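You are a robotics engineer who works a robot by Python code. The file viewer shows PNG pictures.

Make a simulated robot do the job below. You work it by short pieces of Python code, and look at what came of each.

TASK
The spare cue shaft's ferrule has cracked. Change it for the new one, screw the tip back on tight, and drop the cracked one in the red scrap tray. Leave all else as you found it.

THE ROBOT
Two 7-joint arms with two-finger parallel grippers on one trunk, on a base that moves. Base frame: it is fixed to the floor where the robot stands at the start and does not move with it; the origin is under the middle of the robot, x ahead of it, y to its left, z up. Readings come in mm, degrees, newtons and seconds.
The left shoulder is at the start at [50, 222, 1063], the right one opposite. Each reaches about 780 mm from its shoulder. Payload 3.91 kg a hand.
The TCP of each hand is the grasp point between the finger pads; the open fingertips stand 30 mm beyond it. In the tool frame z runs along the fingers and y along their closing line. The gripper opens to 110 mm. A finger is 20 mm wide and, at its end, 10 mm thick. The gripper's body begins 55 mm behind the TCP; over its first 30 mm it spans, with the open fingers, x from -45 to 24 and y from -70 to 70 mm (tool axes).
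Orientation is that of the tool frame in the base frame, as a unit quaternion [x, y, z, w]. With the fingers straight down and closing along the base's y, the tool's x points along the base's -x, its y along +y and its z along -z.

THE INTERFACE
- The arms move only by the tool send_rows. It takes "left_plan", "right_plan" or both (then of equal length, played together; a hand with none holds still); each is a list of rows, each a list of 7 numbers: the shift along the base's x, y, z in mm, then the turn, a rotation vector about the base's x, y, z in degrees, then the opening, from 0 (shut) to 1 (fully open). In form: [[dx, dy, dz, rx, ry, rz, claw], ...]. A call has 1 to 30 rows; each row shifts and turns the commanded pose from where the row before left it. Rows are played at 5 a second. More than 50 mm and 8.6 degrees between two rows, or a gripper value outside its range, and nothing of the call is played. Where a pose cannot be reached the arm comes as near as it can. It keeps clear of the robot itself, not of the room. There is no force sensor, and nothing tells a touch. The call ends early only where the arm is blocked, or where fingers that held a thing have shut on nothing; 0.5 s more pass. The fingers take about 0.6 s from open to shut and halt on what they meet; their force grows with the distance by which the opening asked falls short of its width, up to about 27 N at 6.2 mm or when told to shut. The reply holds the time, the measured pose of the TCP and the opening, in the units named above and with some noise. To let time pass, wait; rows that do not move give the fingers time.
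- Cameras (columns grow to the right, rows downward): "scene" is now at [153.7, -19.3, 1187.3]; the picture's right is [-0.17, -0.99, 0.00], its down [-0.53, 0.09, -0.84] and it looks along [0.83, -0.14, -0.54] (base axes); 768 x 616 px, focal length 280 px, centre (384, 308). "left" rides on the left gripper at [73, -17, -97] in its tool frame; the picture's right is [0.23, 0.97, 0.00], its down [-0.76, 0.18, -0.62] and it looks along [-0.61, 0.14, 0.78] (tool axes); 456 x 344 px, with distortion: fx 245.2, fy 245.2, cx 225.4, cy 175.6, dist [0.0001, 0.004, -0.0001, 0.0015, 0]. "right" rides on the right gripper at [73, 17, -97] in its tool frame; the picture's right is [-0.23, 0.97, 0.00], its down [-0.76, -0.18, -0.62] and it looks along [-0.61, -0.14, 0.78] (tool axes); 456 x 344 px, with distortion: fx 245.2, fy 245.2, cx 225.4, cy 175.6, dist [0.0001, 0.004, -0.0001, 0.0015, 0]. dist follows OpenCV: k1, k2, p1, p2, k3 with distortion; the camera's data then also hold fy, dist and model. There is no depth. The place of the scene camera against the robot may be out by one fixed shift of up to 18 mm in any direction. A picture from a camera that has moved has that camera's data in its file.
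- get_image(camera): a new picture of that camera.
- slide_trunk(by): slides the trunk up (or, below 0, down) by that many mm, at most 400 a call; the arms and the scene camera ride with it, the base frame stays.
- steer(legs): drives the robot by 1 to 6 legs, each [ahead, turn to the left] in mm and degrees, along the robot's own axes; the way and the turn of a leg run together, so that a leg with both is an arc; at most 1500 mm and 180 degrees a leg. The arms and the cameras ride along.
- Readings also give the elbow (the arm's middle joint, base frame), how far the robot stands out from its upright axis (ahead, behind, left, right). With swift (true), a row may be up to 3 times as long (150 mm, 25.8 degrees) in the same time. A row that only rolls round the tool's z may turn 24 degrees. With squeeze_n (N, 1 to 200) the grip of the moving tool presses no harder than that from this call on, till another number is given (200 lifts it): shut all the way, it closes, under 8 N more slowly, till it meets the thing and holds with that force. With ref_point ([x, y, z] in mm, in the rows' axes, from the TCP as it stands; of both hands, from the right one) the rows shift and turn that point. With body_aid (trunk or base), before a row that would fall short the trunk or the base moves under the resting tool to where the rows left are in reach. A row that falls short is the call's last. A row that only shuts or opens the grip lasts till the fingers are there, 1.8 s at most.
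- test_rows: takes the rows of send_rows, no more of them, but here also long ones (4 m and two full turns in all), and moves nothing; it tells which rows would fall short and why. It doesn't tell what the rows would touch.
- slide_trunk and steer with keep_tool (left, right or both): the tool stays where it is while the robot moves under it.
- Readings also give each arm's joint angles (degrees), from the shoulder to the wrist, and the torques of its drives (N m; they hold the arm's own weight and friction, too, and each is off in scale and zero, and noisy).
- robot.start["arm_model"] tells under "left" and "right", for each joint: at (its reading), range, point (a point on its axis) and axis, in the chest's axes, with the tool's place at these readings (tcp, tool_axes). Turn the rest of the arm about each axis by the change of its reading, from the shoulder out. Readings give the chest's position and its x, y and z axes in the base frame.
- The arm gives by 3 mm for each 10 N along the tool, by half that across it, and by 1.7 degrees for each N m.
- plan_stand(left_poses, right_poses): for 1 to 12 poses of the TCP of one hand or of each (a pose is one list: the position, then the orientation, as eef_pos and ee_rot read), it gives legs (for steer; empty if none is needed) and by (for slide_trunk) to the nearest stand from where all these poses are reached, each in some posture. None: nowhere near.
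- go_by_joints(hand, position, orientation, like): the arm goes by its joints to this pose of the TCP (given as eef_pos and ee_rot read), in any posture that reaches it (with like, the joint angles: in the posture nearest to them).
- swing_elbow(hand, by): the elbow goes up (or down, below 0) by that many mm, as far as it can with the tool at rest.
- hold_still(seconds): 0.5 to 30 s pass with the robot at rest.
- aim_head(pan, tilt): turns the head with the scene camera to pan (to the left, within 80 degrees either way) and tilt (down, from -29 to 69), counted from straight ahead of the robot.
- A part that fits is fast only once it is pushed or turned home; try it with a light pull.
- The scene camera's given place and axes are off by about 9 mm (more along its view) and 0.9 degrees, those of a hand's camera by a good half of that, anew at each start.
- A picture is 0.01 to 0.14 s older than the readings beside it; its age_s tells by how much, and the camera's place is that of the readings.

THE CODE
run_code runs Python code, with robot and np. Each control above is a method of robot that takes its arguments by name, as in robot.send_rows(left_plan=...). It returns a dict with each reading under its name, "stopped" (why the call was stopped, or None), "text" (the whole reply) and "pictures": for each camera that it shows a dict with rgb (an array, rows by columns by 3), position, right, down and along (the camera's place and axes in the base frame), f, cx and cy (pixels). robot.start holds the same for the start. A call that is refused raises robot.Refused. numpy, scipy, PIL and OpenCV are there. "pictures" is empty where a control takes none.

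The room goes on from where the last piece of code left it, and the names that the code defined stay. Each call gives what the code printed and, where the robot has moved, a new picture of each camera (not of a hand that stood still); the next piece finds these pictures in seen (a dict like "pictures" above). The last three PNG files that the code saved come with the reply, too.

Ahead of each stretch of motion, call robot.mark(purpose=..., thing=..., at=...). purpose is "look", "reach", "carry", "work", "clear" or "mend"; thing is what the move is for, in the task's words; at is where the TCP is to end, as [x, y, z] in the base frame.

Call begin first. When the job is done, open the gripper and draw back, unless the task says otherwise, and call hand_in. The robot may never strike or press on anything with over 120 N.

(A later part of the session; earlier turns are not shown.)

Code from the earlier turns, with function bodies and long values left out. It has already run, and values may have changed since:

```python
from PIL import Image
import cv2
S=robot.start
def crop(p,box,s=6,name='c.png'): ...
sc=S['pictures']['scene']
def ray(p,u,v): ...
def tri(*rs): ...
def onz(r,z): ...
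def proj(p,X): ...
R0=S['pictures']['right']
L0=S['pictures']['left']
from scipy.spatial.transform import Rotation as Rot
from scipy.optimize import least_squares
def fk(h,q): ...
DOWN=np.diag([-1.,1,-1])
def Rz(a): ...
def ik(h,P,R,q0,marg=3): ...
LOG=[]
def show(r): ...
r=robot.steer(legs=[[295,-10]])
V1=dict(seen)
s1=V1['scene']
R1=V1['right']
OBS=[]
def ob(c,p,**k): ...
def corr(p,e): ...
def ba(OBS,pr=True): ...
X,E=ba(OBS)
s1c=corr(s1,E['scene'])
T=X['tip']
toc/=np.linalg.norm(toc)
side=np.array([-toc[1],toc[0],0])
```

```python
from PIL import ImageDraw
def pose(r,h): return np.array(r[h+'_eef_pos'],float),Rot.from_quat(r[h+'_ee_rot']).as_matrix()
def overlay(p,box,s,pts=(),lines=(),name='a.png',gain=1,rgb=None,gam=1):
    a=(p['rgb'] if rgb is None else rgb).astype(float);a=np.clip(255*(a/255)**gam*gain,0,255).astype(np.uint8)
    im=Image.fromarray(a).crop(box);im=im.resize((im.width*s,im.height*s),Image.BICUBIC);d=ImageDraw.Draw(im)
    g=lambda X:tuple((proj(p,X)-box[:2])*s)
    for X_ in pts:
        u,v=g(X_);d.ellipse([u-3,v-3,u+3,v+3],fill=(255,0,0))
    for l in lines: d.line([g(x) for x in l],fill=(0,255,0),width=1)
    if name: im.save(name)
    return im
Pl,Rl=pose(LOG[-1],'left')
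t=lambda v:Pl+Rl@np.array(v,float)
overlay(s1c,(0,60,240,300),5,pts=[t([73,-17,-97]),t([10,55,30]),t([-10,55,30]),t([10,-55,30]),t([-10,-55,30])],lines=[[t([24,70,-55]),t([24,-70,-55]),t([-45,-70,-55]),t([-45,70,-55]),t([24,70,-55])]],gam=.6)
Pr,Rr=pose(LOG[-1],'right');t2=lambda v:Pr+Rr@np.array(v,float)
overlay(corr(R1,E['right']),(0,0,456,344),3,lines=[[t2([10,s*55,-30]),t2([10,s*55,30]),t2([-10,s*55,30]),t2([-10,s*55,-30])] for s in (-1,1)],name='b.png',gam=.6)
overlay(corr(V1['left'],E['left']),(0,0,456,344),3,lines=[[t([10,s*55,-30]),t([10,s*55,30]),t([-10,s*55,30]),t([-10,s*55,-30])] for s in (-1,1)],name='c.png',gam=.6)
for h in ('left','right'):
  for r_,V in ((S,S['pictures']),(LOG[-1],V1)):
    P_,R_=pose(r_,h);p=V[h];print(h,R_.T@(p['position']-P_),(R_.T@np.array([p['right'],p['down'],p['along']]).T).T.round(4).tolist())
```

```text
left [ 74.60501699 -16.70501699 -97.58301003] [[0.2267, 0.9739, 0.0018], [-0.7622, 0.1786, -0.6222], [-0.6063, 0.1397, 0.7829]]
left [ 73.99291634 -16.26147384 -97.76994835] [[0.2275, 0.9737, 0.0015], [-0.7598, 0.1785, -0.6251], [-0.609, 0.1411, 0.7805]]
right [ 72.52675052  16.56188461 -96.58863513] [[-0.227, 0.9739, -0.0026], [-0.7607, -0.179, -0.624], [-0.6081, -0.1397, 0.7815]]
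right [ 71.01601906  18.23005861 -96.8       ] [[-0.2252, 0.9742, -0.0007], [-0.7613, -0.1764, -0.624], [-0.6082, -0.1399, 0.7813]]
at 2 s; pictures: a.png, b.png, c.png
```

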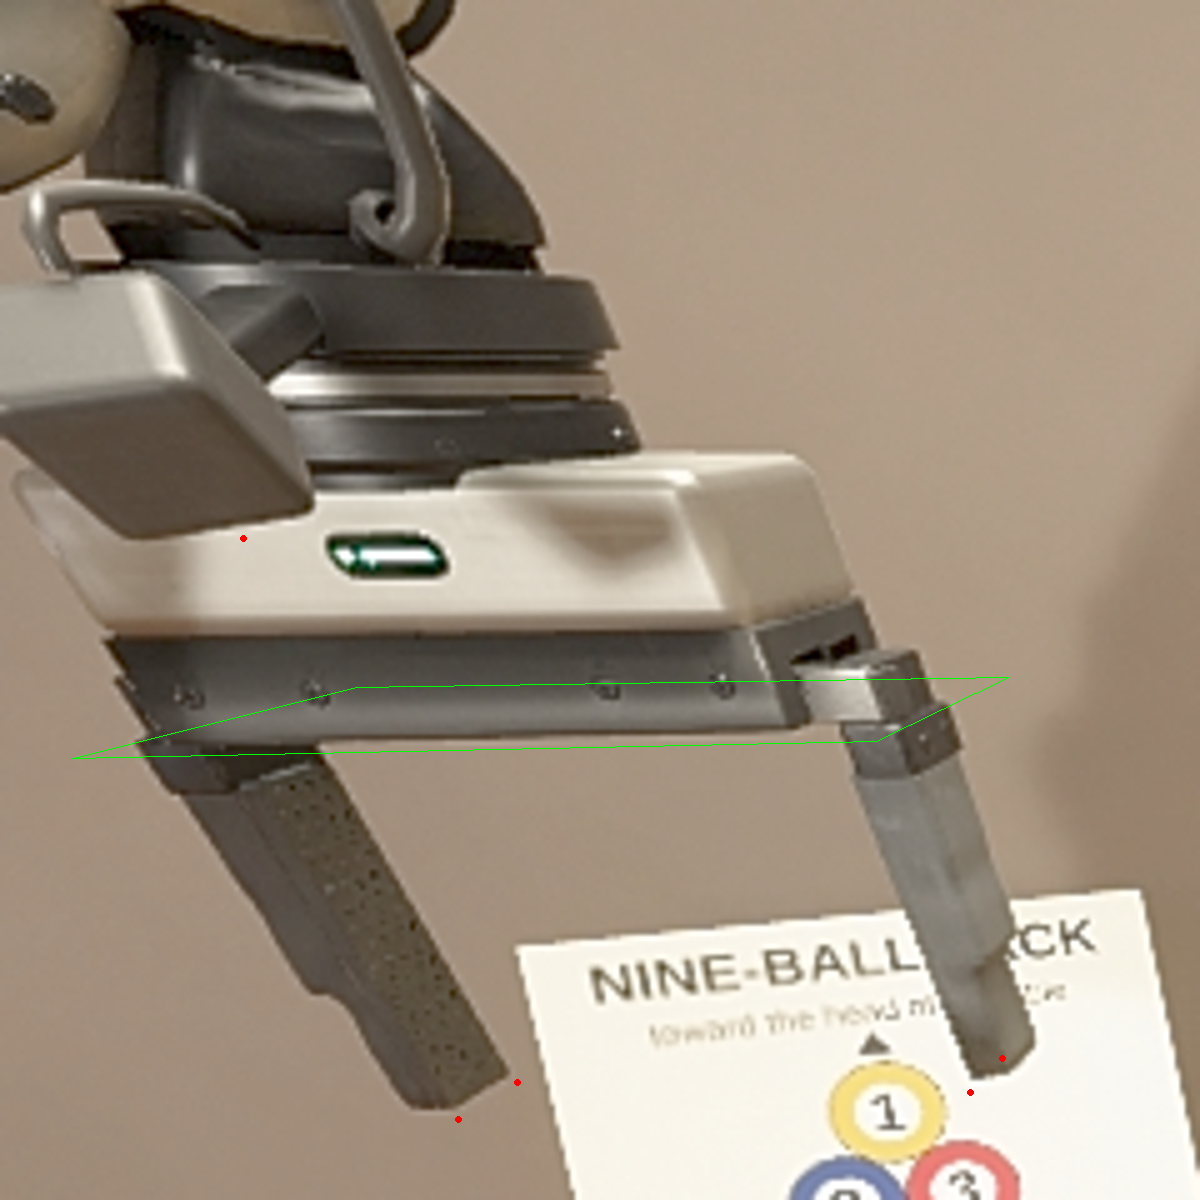

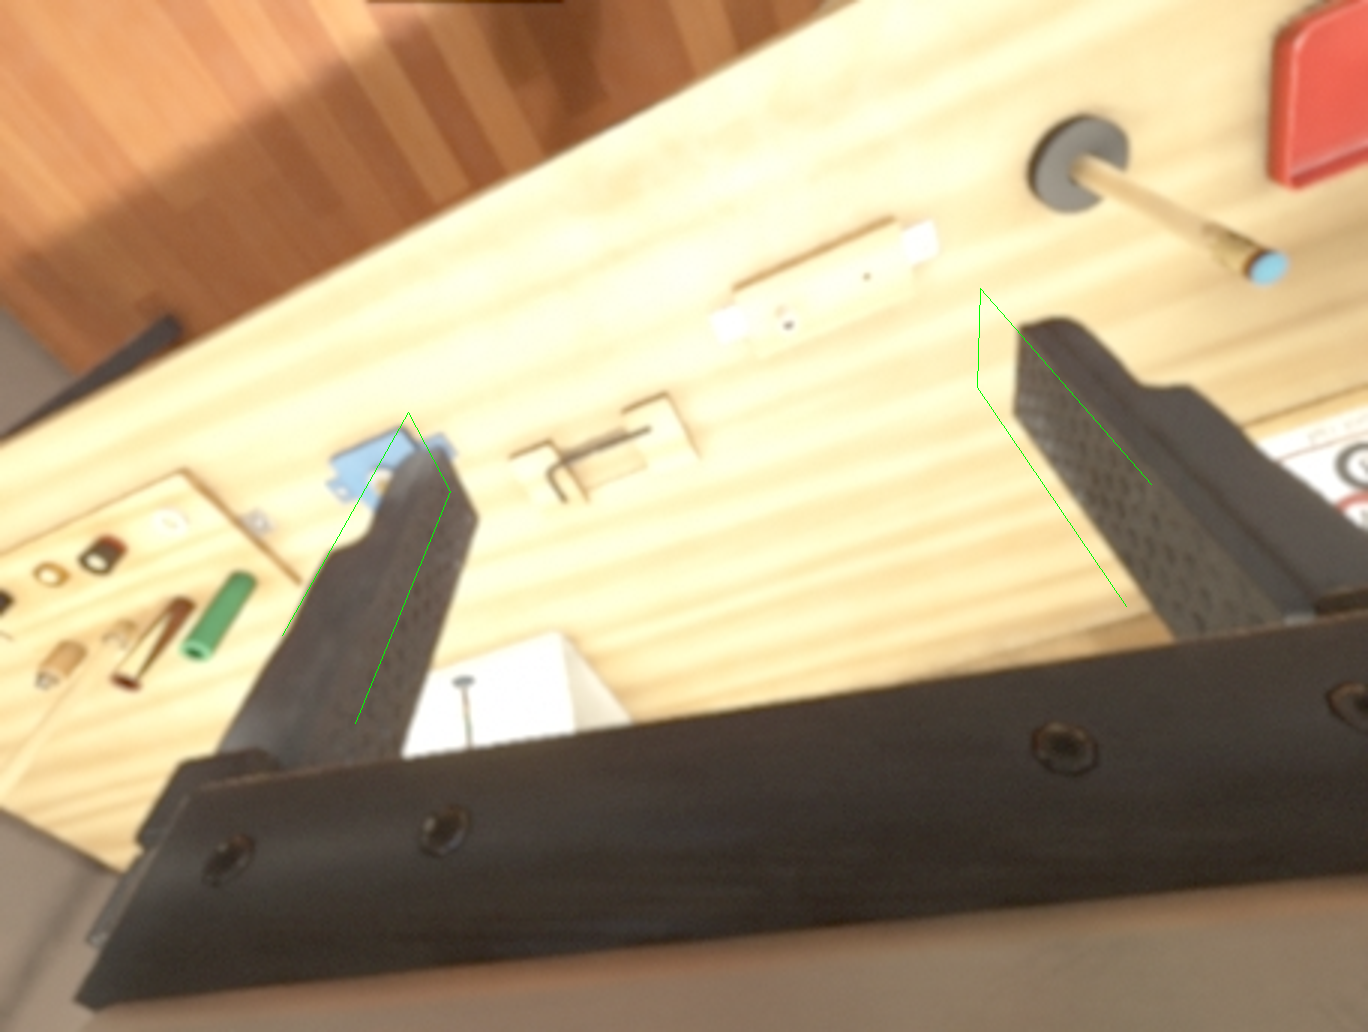

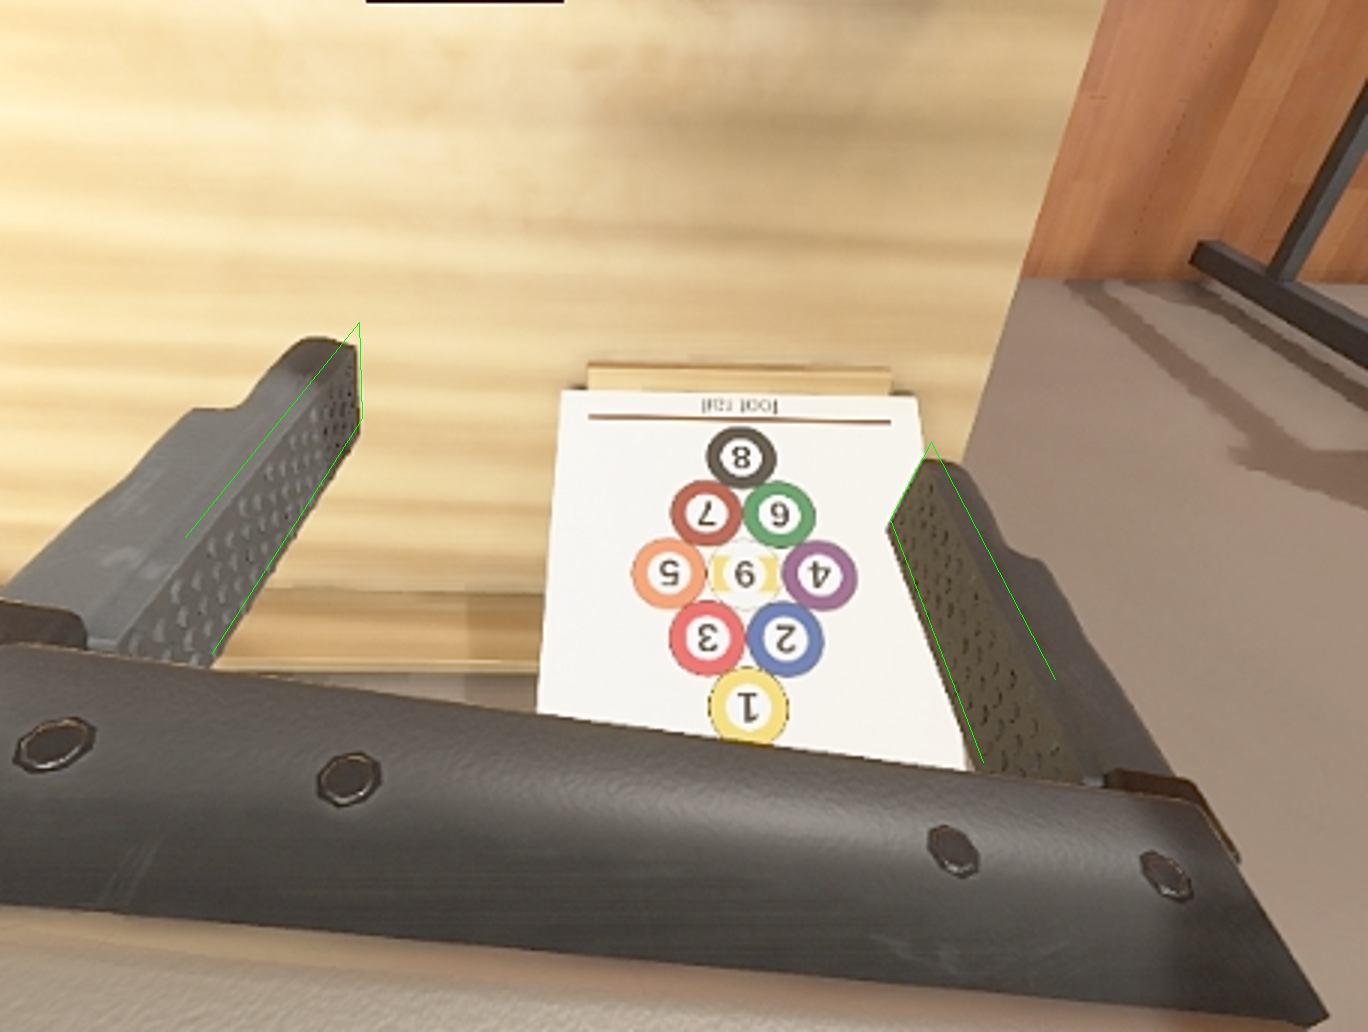

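```python
CMD={'left':dict(p=np.array([830.5,110.6,1066.1]),yaw=-9.75,g=1.),'right':dict(p=np.array([585.0,-202.1,1150.5]),yaw=-9.75,g=1.)}
def prof(n,ramp=2):
    v=np.array([min(1,(i+1)/(ramp+1),(n-i)/(ramp+1)) for i in range(n)]);return np.cumsum(v)/v.sum()
def plan(h,n,p=None,yaw=None,g=None,via=None,ramp=2,gspan=(0,1)):
    c=CMD[h];p=c['p'] if p is None else np.array(p,float);yaw=c['yaw'] if yaw is None else yaw;g=c['g'] if g is None else g
    s=np.r_[0,prof(n,ramp)]
    ctrl=[c['p']]+[np.array(v,float) for v in (via or [])]+[p]
    def bez(t):
        q=np.array(ctrl)
        while len(q)>1:q=q[:-1]*(1-t)+q[1:]*t
        return q[0]
    P=np.array([bez(t) for t in s]);rows=[]
    for i in range(n):
        k=np.clip(((i+1)/n-gspan[0])/(gspan[1]-gspan[0]),0,1)
        rows.append([*map(float,P[i+1]-P[i]),0.,0.,float((yaw-c['yaw'])*(s[i+1]-s[i])),float(c['g']+(g-c['g'])*k)])
    return rows
HIST=[]
def send(quiet=False,test=True,**kw):
    pl={k:v for k,v in kw.items() if k.endswith('_plan')}
    r=robot.send_rows(**kw)
    for k,rows in pl.items():
        h=k[:-5];a=np.array(rows);CMD[h]=dict(p=CMD[h]['p']+a[:,:3].sum(0),yaw=CMD[h]['yaw']+a[:,5].sum(),g=a[-1,6])
    r['cmd']={h:dict(CMD[h]) for h in CMD};HIST.append(r)
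    print('#%d t'%(len(HIST)-1),r['t'],'stopped',r['stopped'],'chest',r.get('chest position'))
    for k in pl:
        h=k[:-5];P,R=pose(r,h)
        print(' ',h,'cmd',CMD[h]['p'].round(1),round(CMD[h]['yaw'],1),'err',(P-CMD[h]['p']).round(1),np.degrees(Rot.from_matrix(R@(Rz(CMD[h]['yaw'])@DOWN).T).as_rotvec()).round(2),'w',r[h+'_width'],'\n    q',r[h+'_joint angles'],'tau',r[h+'_joint torques'])
    extra=[l for l in r['text'].split('\n') if l.split(':')[0] not in S]
    if extra: print(extra)
    return r
lp=plan('left',16,[690,220,1040],-28,.3);rp=plan('right',16,[695,-30,1065],-120,.5)
print(robot.test_rows(left_plan=lp,right_plan=rp)['text'])
print(robot.test_rows(left_plan=lp+[[0,0,0,0,0,0,.3]]*3,right_plan=rp+[[11,31,-45,0,0,-80,.3],[0,0,-30,0,0,-70,.3],[0,0,-16,0,0,0,.3]])['text'])
```

```text
every row is in reach
every row is in reach
at 2 s; pictures: scene
```

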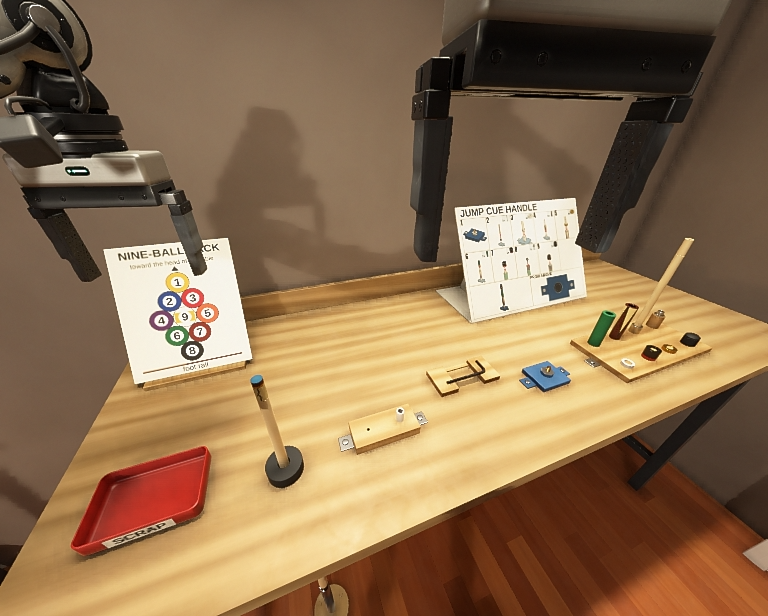

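```python
robot.mark(purpose='reach',thing='tip of the spare cue shaft',at=[706,1,974])
r=send(left_plan=lp,right_plan=rp)
print(r['pictures'].keys())
```

```text
#0 t 6.0 stopped None chest [293.4, -23.8, 1062.9]
  left cmd [ 690.  220. 1040.] -28.0 err [-1.8 -0.5  2. ] [ 0.17 -0.28  0.34] w 32.8 
    q [115.8, 69.5, -85.7, 114.1, -69.3, 111.8, -149.1] tau [6.75, -2.86, 6.8, -1.69, 0.11, -0.05, 0.1]
  right cmd [ 695.  -30. 1065.] -120.0 err [-0.3 -0.9  0.4] [-0.21  0.14  0.16] w 54.8 
    q [133.4, -1.1, -109.6, 75.3, -43.0, 85.9, -3.2] tau [11.11, 4.77, 4.12, -3.84, -0.19, -0.05, -0.14]
["left joints allow a turn about the tool's z of: [20.0, -320.0]", "right joints allow a turn about the tool's z of: [150.0, -180.0]"]
dict_keys([])
at 6 s; pictures: scene, right, left
```

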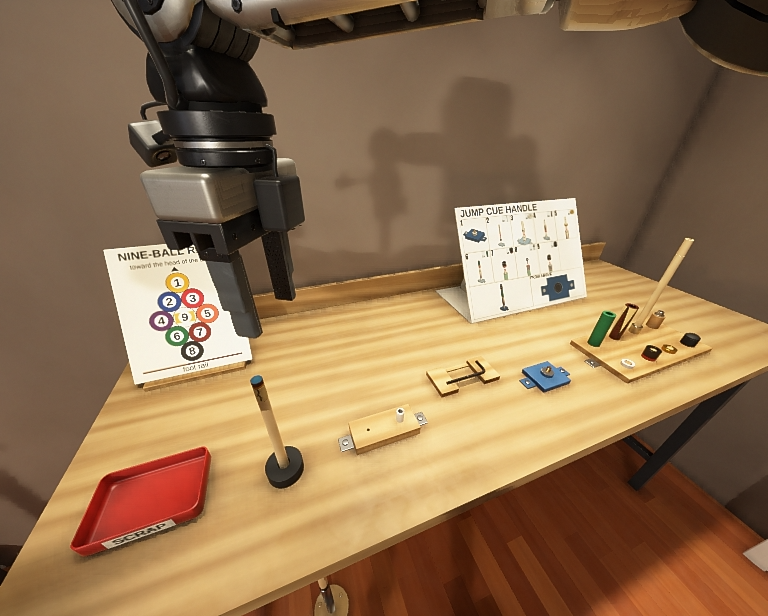

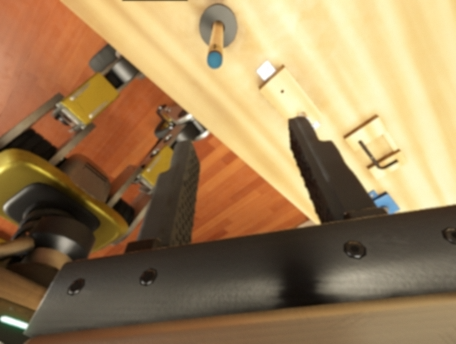

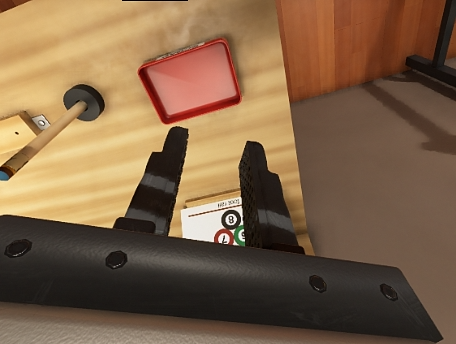

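```python
def snap(c,n=6):
    ps=[robot.get_image(camera=c)['pictures'][c] for i in range(n)]
    p=dict(ps[-1]);p['rgb']=np.mean([q['rgb'] for q in ps],0).round().astype(np.uint8);p['cmd']={h:dict(CMD[h]) for h in CMD};p['read']=HIST[-1];return p
def blue(p,uv,w=18):
    u0,v0=int(uv[0])-w,int(uv[1])-w;u0=max(u0,0);v0=max(v0,0)
    a=p['rgb'][v0:v0+2*w,u0:u0+2*w].astype(np.float32);a=cv2.resize(a,None,fx=8,fy=8,interpolation=cv2.INTER_CUBIC)
    b=a[...,2]-a[...,0];m=b>0.3*b.max();ys,xs=np.nonzero(m)
    return (u0+(xs.mean()+.5)/8,v0+(ys.mean()+.5)/8)
def dark(p,uv,w=4):
    u0,v0=int(round(uv[0]))-w,int(round(uv[1]))-w
    a=p['rgb'][v0:v0+2*w,u0:u0+2*w].astype(float).mean(2);m=np.clip(np.median(a)-a-0.25*(np.median(a)-a.min()),0,None);ys,xs=np.mgrid[:2*w,:2*w]
    return (u0+.5+(m*xs).sum()/m.sum(),v0+.5+(m*ys).sum()/m.sum())
def circ(C,r,n=40): return [np.array(C)+[r*np.cos(a),r*np.sin(a),0] for a in np.linspace(0,2*np.pi,n)]
R2=snap('right');L2=snap('left');s2=snap('scene')
print(blue(R2,(215,60)),dark(R2,(283,91)),blue(R1,(423,89)),dark(R1,(289,92)),blue(s1,(256,379)),blue(s2,(256,379)),dark(s1,(368,429)),dark(L2,(17,133)))
ln=[circ(X['tip'],7),circ(X['collar'],25),circ(X['hole'],2)]
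overlay(corr(R2,E['right']),(160,0,330,160),7,lines=ln,name='a.png')
overlay(corr(L2,E['left']),(0,70,130,190),9,lines=ln,name='b.png')
overlay(corr(L2,E['left']),(130,115,300,255),7,name='c.png',gam=.5)
```

```text
(np.float64(214.67939513708225), np.float64(60.04672803682209)) (np.float64(282.39111361079864), np.float64(91.4910011248594)) (np.float64(423.08155337140346), np.float64(89.54786679112672)) (np.float64(288.9584040747029), np.float64(92.26740237691001)) (np.float64(256.4998278236915), np.float64(379.4742831204608)) (np.float64(256.45339943342776), np.float64(379.93388810198303)) (np.float64(368.3355365737916), np.float64(429.4989153277744)) (np.float64(16.832094636442463), np.float64(133.16988727858293))
at 6 s; pictures: a.png, b.png, c.png
```

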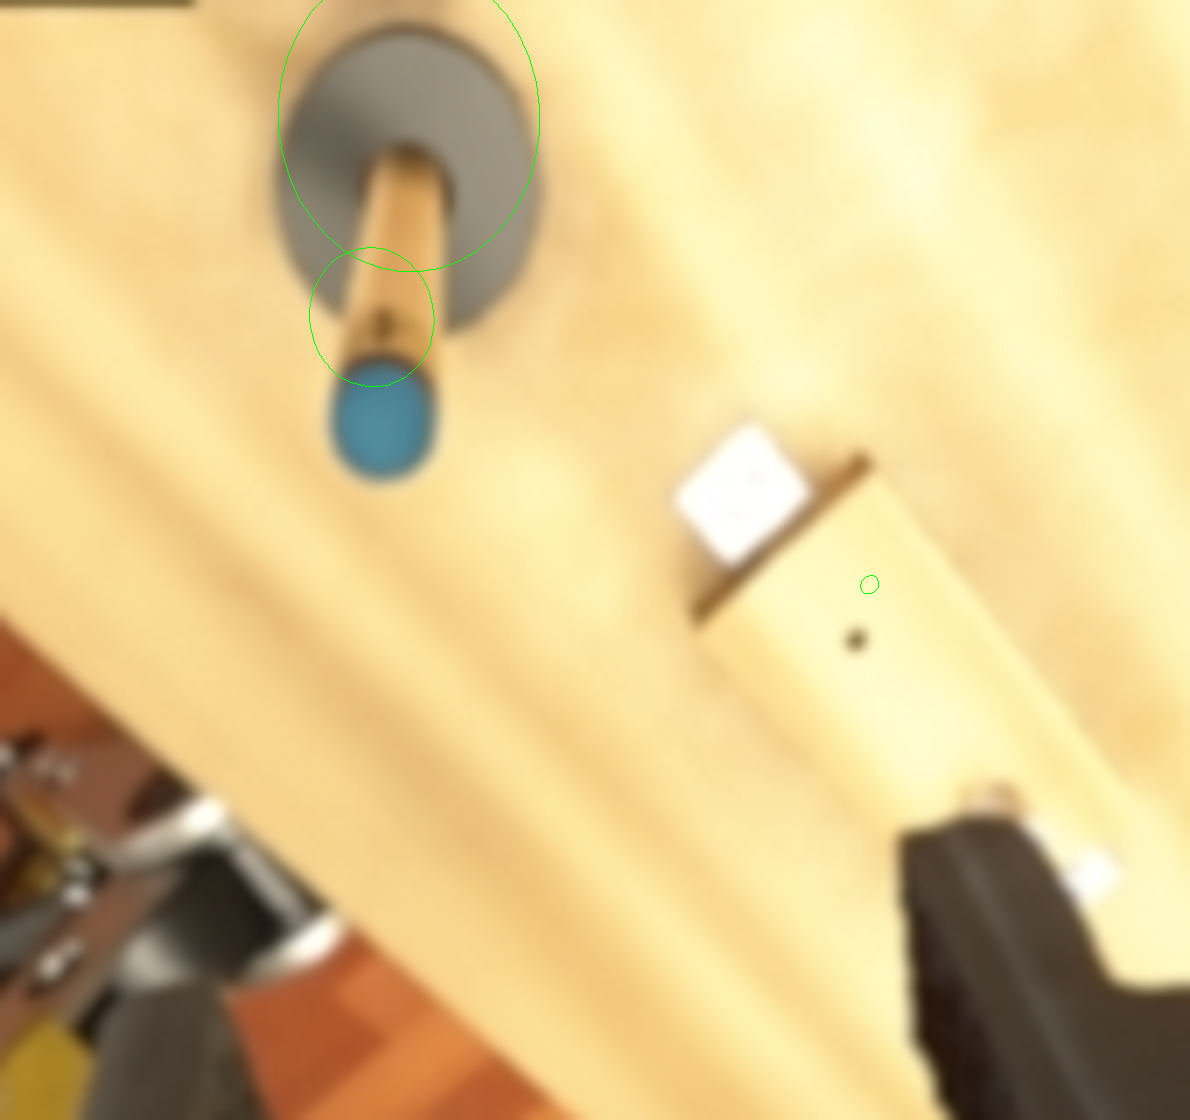

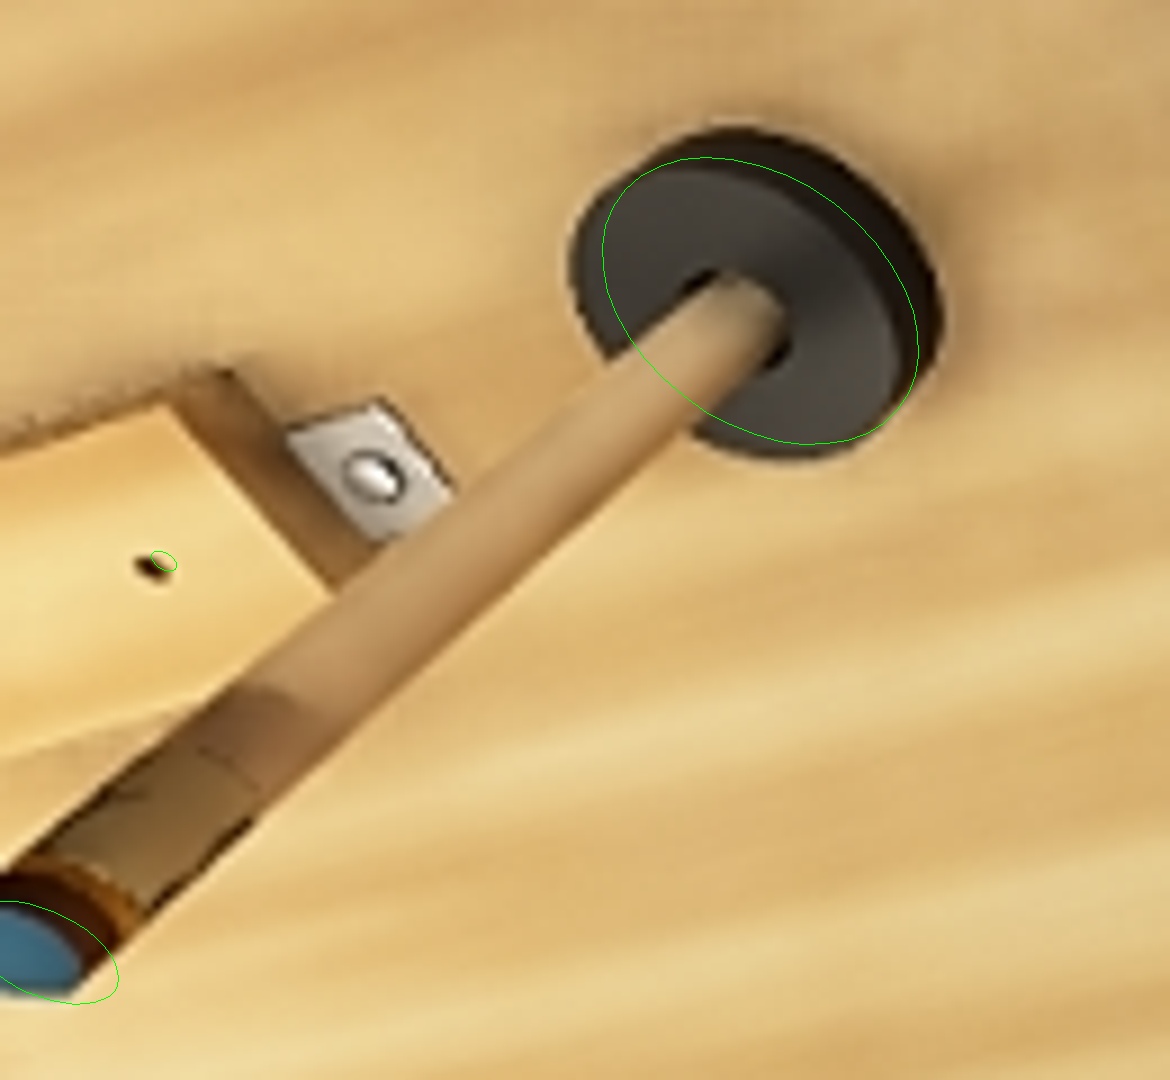

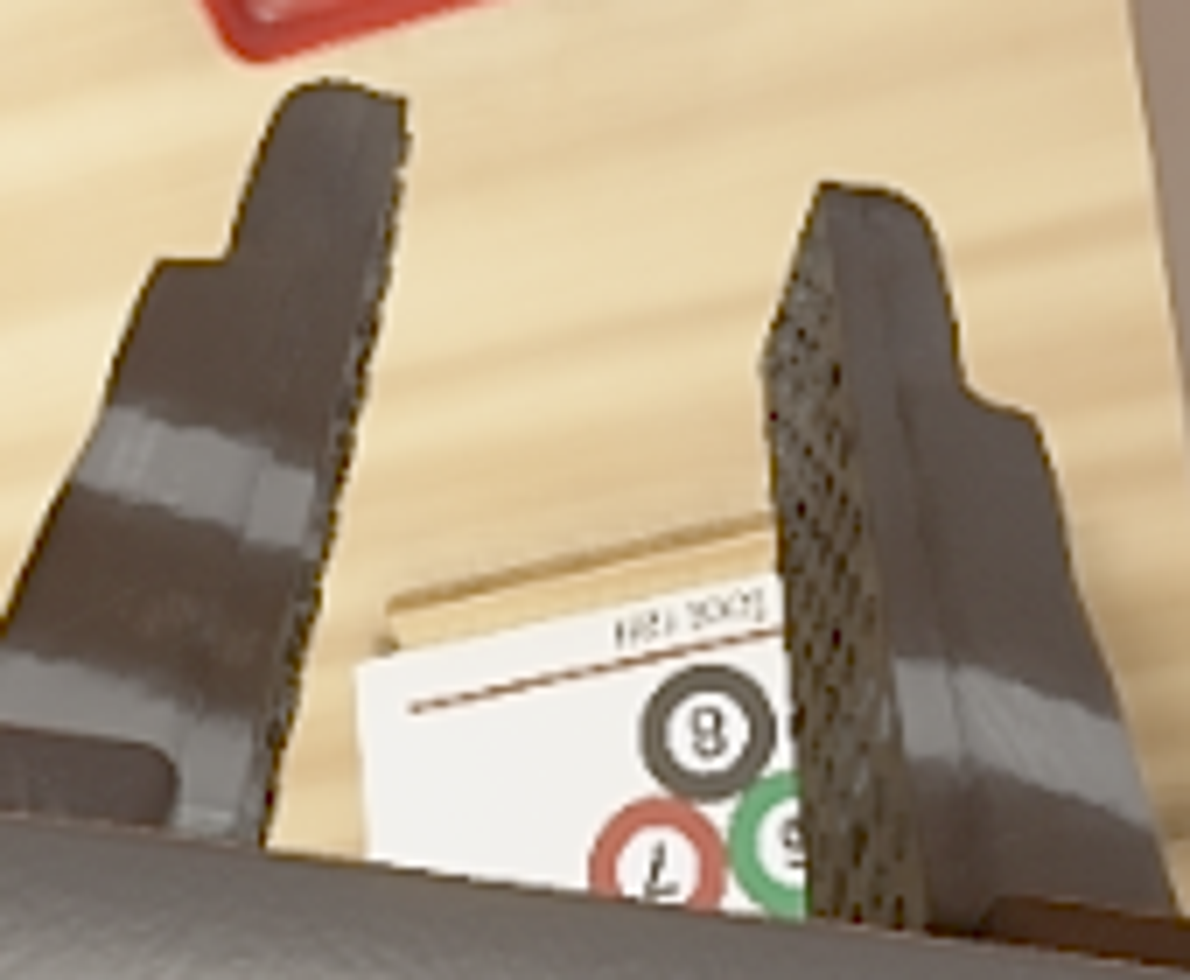

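```python
def Rcam(p): 
    U,_,Vt=np.linalg.svd(np.array([p['right'],p['down'],p['along']]).T);return U@Vt
NOM={'left':(np.array([73.,-17,-97]),Rcam(dict(right=[.2268,.974,0],down=[-.7612,.1776,-.6236],along=[-.6075,.1414,.7817]))),
     'right':(np.array([73.,17,-97]),Rcam(dict(right=[-.2268,.974,0],down=[-.7612,-.1776,-.6236],along=[-.6075,-.1414,.7817])))}
def toolcam(h,e=np.zeros(6),P=np.zeros(3),R=np.eye(3),p=None):
    q=dict(p or S['pictures'][h]);q['position']=P+R@NOM[h][0];q['right'],q['down'],q['along']=(R@NOM[h][1]).T;return corr(q,e)
FO=[('right',1,1,110,1020/3,325/3),('right',-1,1,110,1014/3,411/3),('right',1,-1,110,443/3,449/3),('right',-1,-1,110,478/3,518/3),('right',1,1,54.8,160+897/7,833/7),
('left',1,-1,109.8,356/3,347/3),('left',-1,-1,109.8,120,433/3),('left',1,1,109.8,307,153),('left',-1,1,109.8,296,529/3),('left',1,-1,32.8,130+408/7,129),('left',1,1,32.8,130+820/7,115+183/7),('left',-1,1,32.8,130+760/7,115+358/7)]
def ba(OBS,pr=True,sz=.7):
    names=sorted({o[2] for o in OBS});cams=['scene','right','left'];pics=[]
    for o in OBS:
        if not any(o[1] is p for p in pics): pics.append(o[1])
    pi=[[o[1] is p for p in pics].index(True) for o in OBS]
    X0=[tri(*[ray(o[1],o[3],o[4]) for o in OBS if o[2]==n])[0] for n in names]
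    n=len(names)
    def f(x):
        fa,fz,fy=x[-3:];x=x[:-3]
        X=x[:3*n].reshape(n,3);E=x[3*n:3*n+18].reshape(3,6);N=x[3*n+18:].reshape(-1,6);res=[]
        for o,i in zip(OBS,pi): res+=list((proj(corr(o[1],E[cams.index(o[0])]+N[i]),X[names.index(o[2])])-o[3:5])/0.35)
        tc={h:toolcam(h,E[cams.index(h)]) for h in NOM}
        for h,sx,sy,w,u,v in FO: res+=list((proj(tc[h],[sx*fa,sy*(w/2+fy),fz])-[u,v])/.6)
        res+=[(fz-30)/sz,fy/.5]
        res+=list((E/np.array([[8,8,10,.6,.6,.6],[3,3,4,.35,.35,.35],[3,3,4,.35,.35,.35]])).ravel())
        res+=list((N/np.array([.6,.6,.6,.07,.07,.07])).ravel())
        res+=list((X[names.index('tip')]-X[names.index('collar')])[:2]/0.5)
        res+=[(X[names.index('tabL')]-X[names.index('tabR')])[2]/0.3]
        return res
    s=least_squares(f,np.r_[np.ravel(X0),np.zeros(18+6*len(pics)),9,30,0]);x=s.x
    sd=np.sqrt(np.diag(np.linalg.inv(s.jac.T@s.jac)))
    X=dict(zip(names,x[:3*n].reshape(n,3)));E=dict(zip(cams,x[3*n:3*n+18].reshape(3,6)))
    if pr:
        print('chi2',round(2*s.cost,1),len(s.fun)-len(x),'finger',x[-3:].round(2))
        for i,k in enumerate(names): print(k,X[k].round(1),sd[3*i:3*i+3].round(1))
        for k in E: print(k,E[k].round(2))
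        for i,o in enumerate(OBS):
            if np.abs(s.fun[2*i:2*i+2]).max()>2: print('out',i,o[0],o[2],(s.fun[2*i:2*i+2]*.35).round(2))
    return X,E
ob('right',R2,tip=blue(R2,(215,60)),hole=dark(R2,(283,91)),collar=(160+408/7,187/7))
ob('left',L2,hole=dark(L2,(17,133)),tabL=(373/9,70+477/9),collar=(736/9,70+314/9))
X,E=ba(OBS)
```

```text
chi2 57.4 63 finger [ 9.22 29.88  0.79]
collar [700.2  -0.8 776.3] [0.6 0.7 1.8]
corner [562.8 300.4 756.3] [1.9 1.5 3.5]
fer [ 715.6 -188.2  799.5] [1.3 0.8 2.3]
hole [ 714.2 -132.6  777. ] [0.7 0.7 1.9]
tabL [713.5 -94.2 761.7] [0.9 0.8 1.9]
tabR [ 717.8 -229.1  761.7] [1.2 1.1 2. ]
tip [700.1  -1.  949.7] [0.6 0.6 1.3]
scene [-4.65 -0.   -2.13  0.32 -0.38 -0.84]
right [-10.07  -1.16   0.28   0.1    0.23   0.16]
left [ 6.04 -3.35 -1.41  0.37  0.03  0.48]
at 6 s; pictures: none, as the robot has not moved
```

```python
robot.mark(purpose='reach',thing='tip of the spare cue shaft',at=[700,-1,974])
r=send(right_plan=plan('right',19,[700.2,-0.6,990],-265,.28,via=[[700,-1,1035]]))
R3=snap('right');s3=snap('scene');L3=snap('left')
Rc=corr(R3,E['right']);uv=blue(R3,proj(Rc,X['tip']));print(uv,proj(Rc,X['tip']))
ln=[circ(X['tip'],7),circ(X['collar'],25),circ(X['hole'],2)]
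overlay(Rc,(150,40,320,200),7,lines=ln,name='a.png',gam=.7)
overlay(corr(s3,E['scene']),(210,320,300,420),11,lines=ln,name='b.png',gam=.7)
overlay(corr(L3,E['left']),(0,130,80,210),12,lines=ln,name='c.png',gam=.7)
```

```text
#1 t 10.1 stopped None chest [293.5, -23.8, 1063.1]
  right cmd [700.2  -0.6 990. ] -265.0 err [-1.   2.1  0.1] [-0.08 -0.08  0.19] w 31.8 
    q [135.1, -11.0, -123.4, 76.9, -33.0, 70.9, 138.2] tau [10.4, 5.15, 2.84, -4.79, -0.08, 0.12, -0.18]
["right joints allow a turn about the tool's z of: [40.0, -330.0]"]
(np.float64(240.86738990825688), np.float64(133.94276605504587)) [241.69940767 132.33011084]
at 10 s; pictures: scene, right, a.png, b.png, c.png
```

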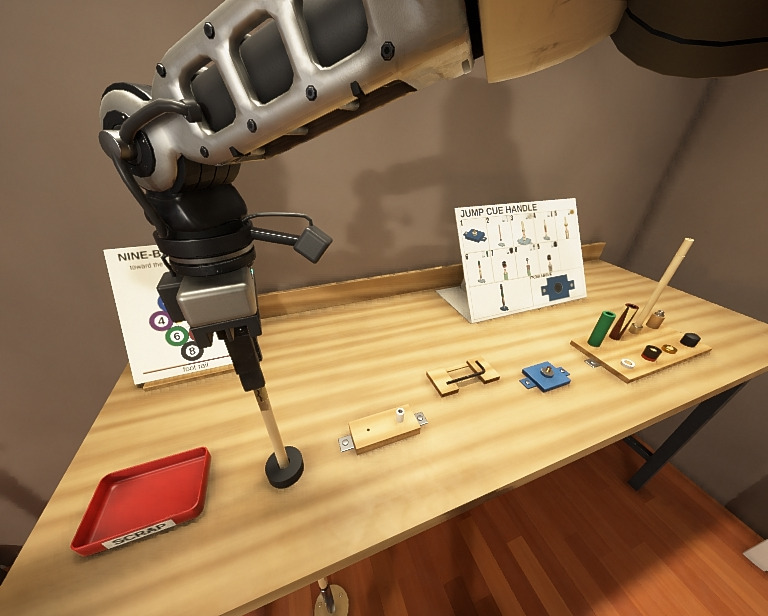

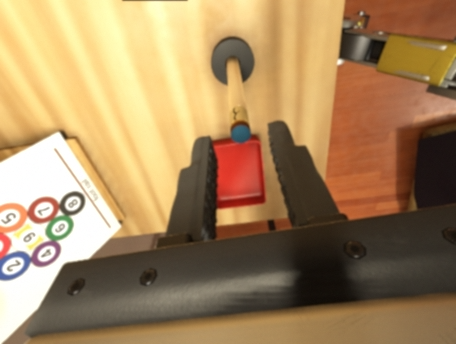

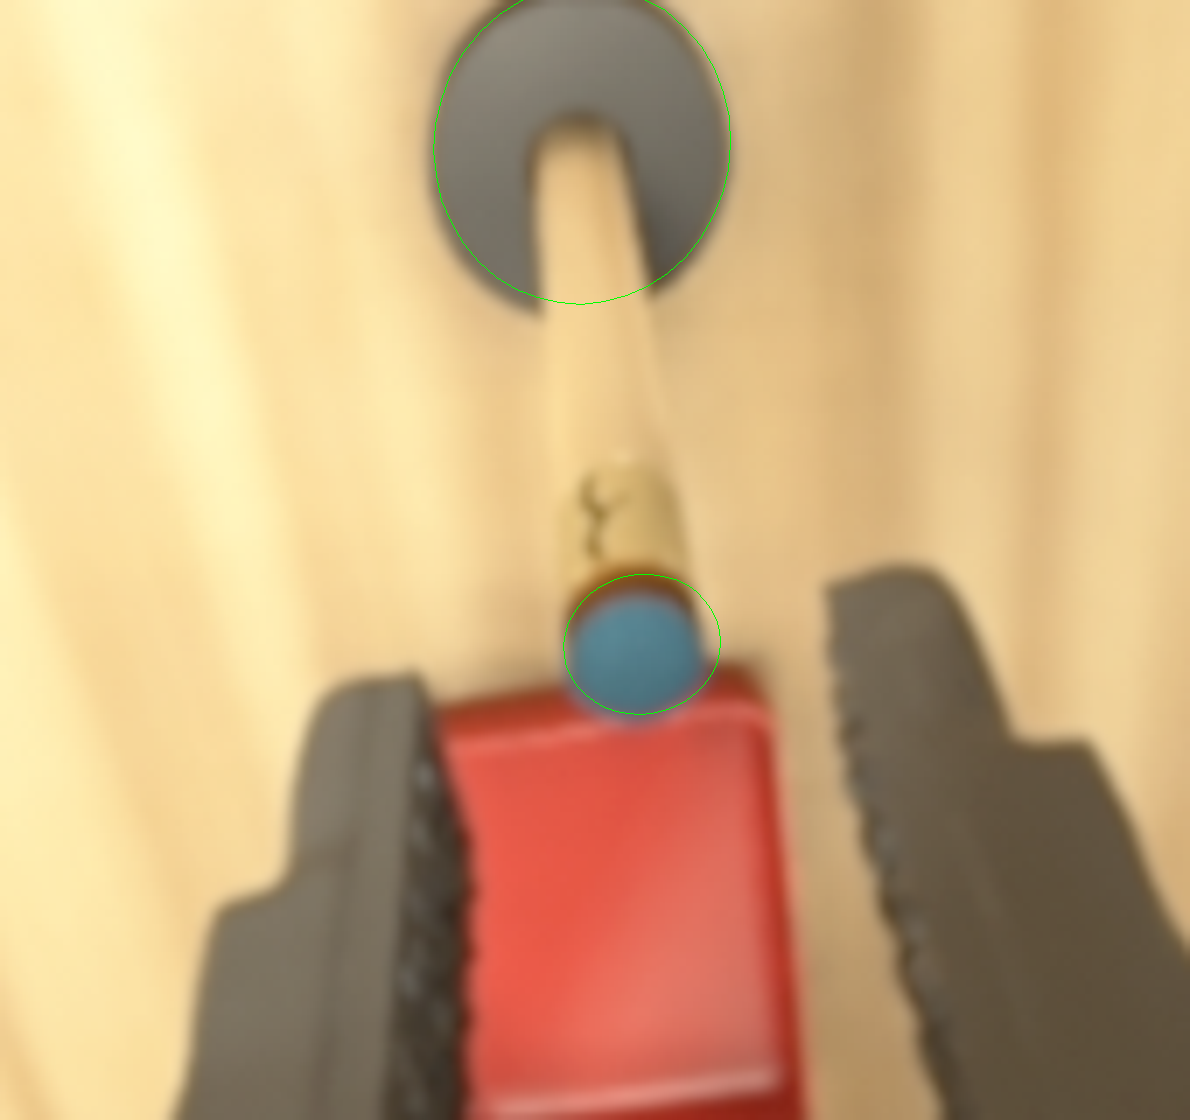

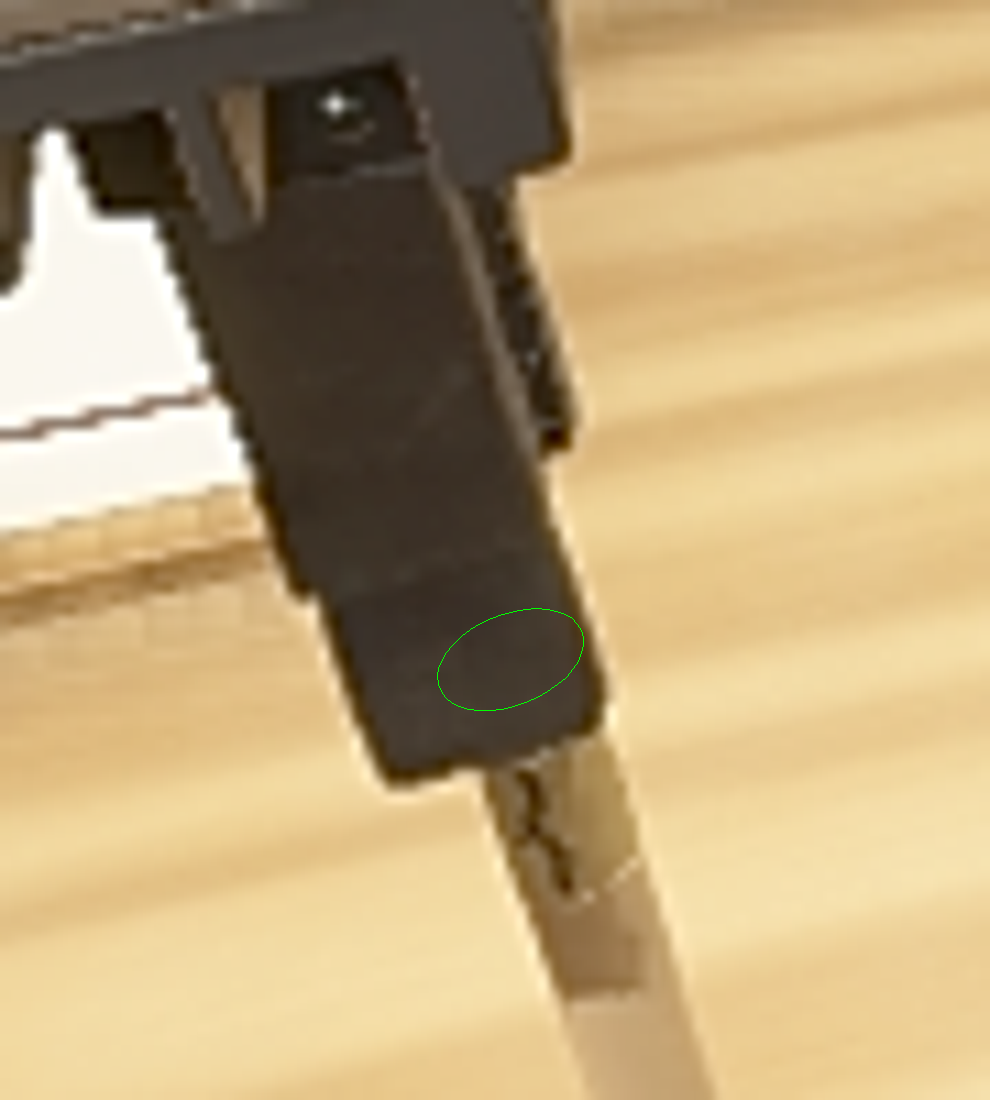

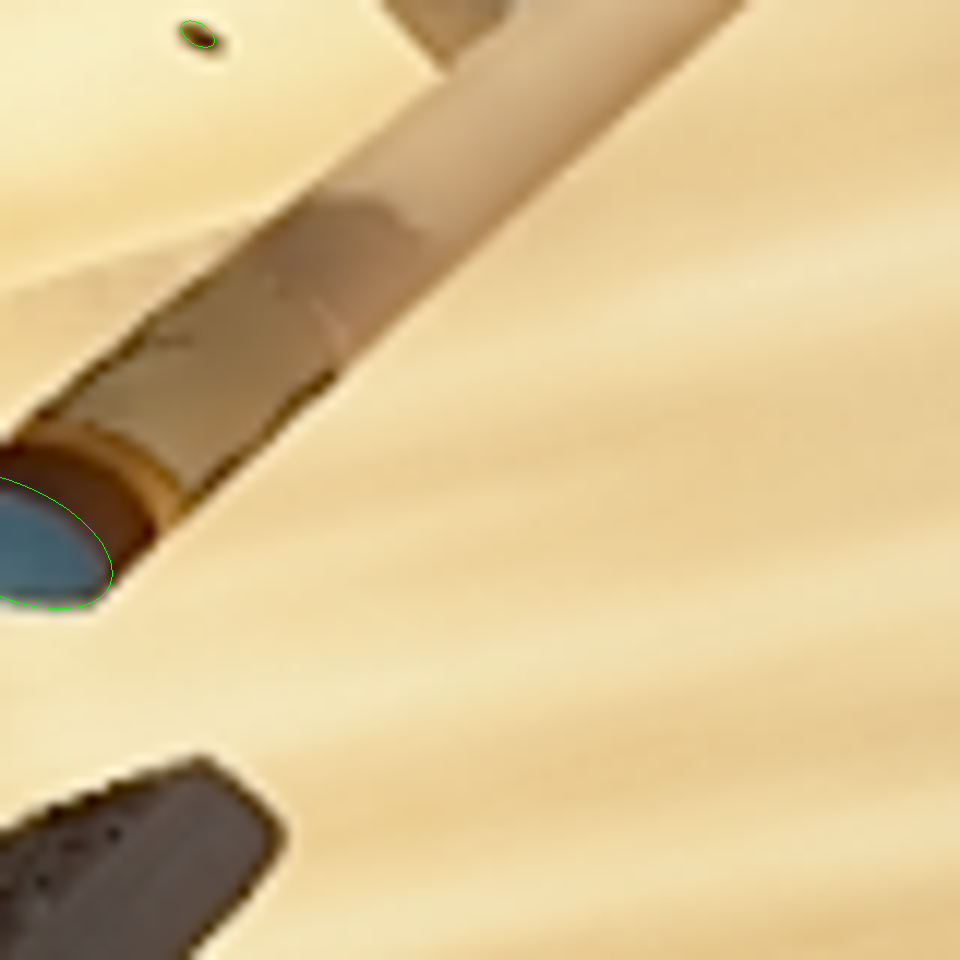

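```python
ob('right',R3,tip=uv,collar=(150+580/7,40+157/7))
FO+=[('right',1,1,31.8,150+824/7,40+584/7),('right',1,-1,31.8,150+417/7,40+671/7)]
X,E=ba(OBS)
def intool(h,p,uv,z):
    return onz(ray(toolcam(h,E[h]),*uv),z)
for z in (38,39,40,41,42): print(intool('right',R3,uv,z))
def toolfrom(h,p):
    R=Rcam(p)@NOM[h][1].T;return p['position']-R@NOM[h][0],R
print('tool from cam',toolfrom('right',R3)[0],'reading',r['right_eef_pos'])
def fkw(r,h):
    p,R,_=fk(h,r[h+'_joint angles']);C=np.array(r['chest axes']).T;return (np.array(r['chest position'])+C@p).round(1)
for r_ in [LOG[-1]]+HIST: print(fkw(r_,'right'),r_['right_eef_pos'],fkw(r_,'left'),r_['left_eef_pos'])
T=X['tip']
Lc=corr(L3,E['left'])
ln=[circ(T-[0,0,dz],6.6) for dz in (0,4,8,32)]
overlay(Lc,(0,130,60,210),14,lines=ln,name='a.png',gam=.7)
Pr,Rr=pose(r,'right')
fl=[[Pr+Rr@[9.2,s*16.7,10],Pr+Rr@[9.2,s*16.7,30],Pr+Rr@[-9.2,s*16.7,30],Pr+Rr@[-9.2,s*16.7,10]] for s in (-1,1)]
overlay(Lc,(0,130,60,210),14,lines=ln+fl,name='a.png',gam=.7)
overlay(corr(s2,E['scene']),(240,368,280,412),24,lines=ln,name='b.png',gam=.7)
```

```text
chi2 59.3 71 finger [ 9.26 29.9   0.94]
collar [700.4  -0.7 777.1] [0.5 0.5 1.5]
corner [562.8 300.4 757.2] [1.9 1.5 3.4]
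fer [ 715.8 -188.   800.3] [1.3 0.7 2.1]
hole [ 714.4 -132.4  777.8] [0.6 0.6 1.7]
tabL [713.7 -94.  762.4] [0.8 0.7 1.7]
tabR [ 718.  -229.   762.4] [1.1 1.  1.7]
tip [700.4  -0.7 950.4] [0.4 0.5 1.1]
scene [-5.17 -0.68 -2.38  0.33 -0.36 -0.85]
right [-10.1   -1.28  -0.12   0.04   0.25   0.19]
left [ 6.06 -3.51 -1.87  0.29  0.04  0.46]
[ 1.8  0.6 38. ]
[ 1.2  0.5 39. ]
[ 0.7  0.5 40. ]
[ 0.1  0.4 41. ]
[-0.5  0.4 42. ]
tool from cam [701.1437391    0.35894157 990.7018882 ] reading [699.2, 1.5, 990.1]
[ 584.4 -201.5 1150.7] [583.8, -202.7, 1150.6] [ 828.9  111.4 1066.1] [830.1, 110.1, 1066.2]
[ 695.1  -30.1 1065.7] [694.7, -30.9, 1065.4] [ 688.4  220.3 1041.2] [688.2, 219.5, 1042.0]
[700.1   0.9 990.5] [699.2, 1.5, 990.1] [ 688.6  220.2 1040.8] [688.4, 219.5, 1041.7]
at 10 s; pictures: a.png, b.png
```

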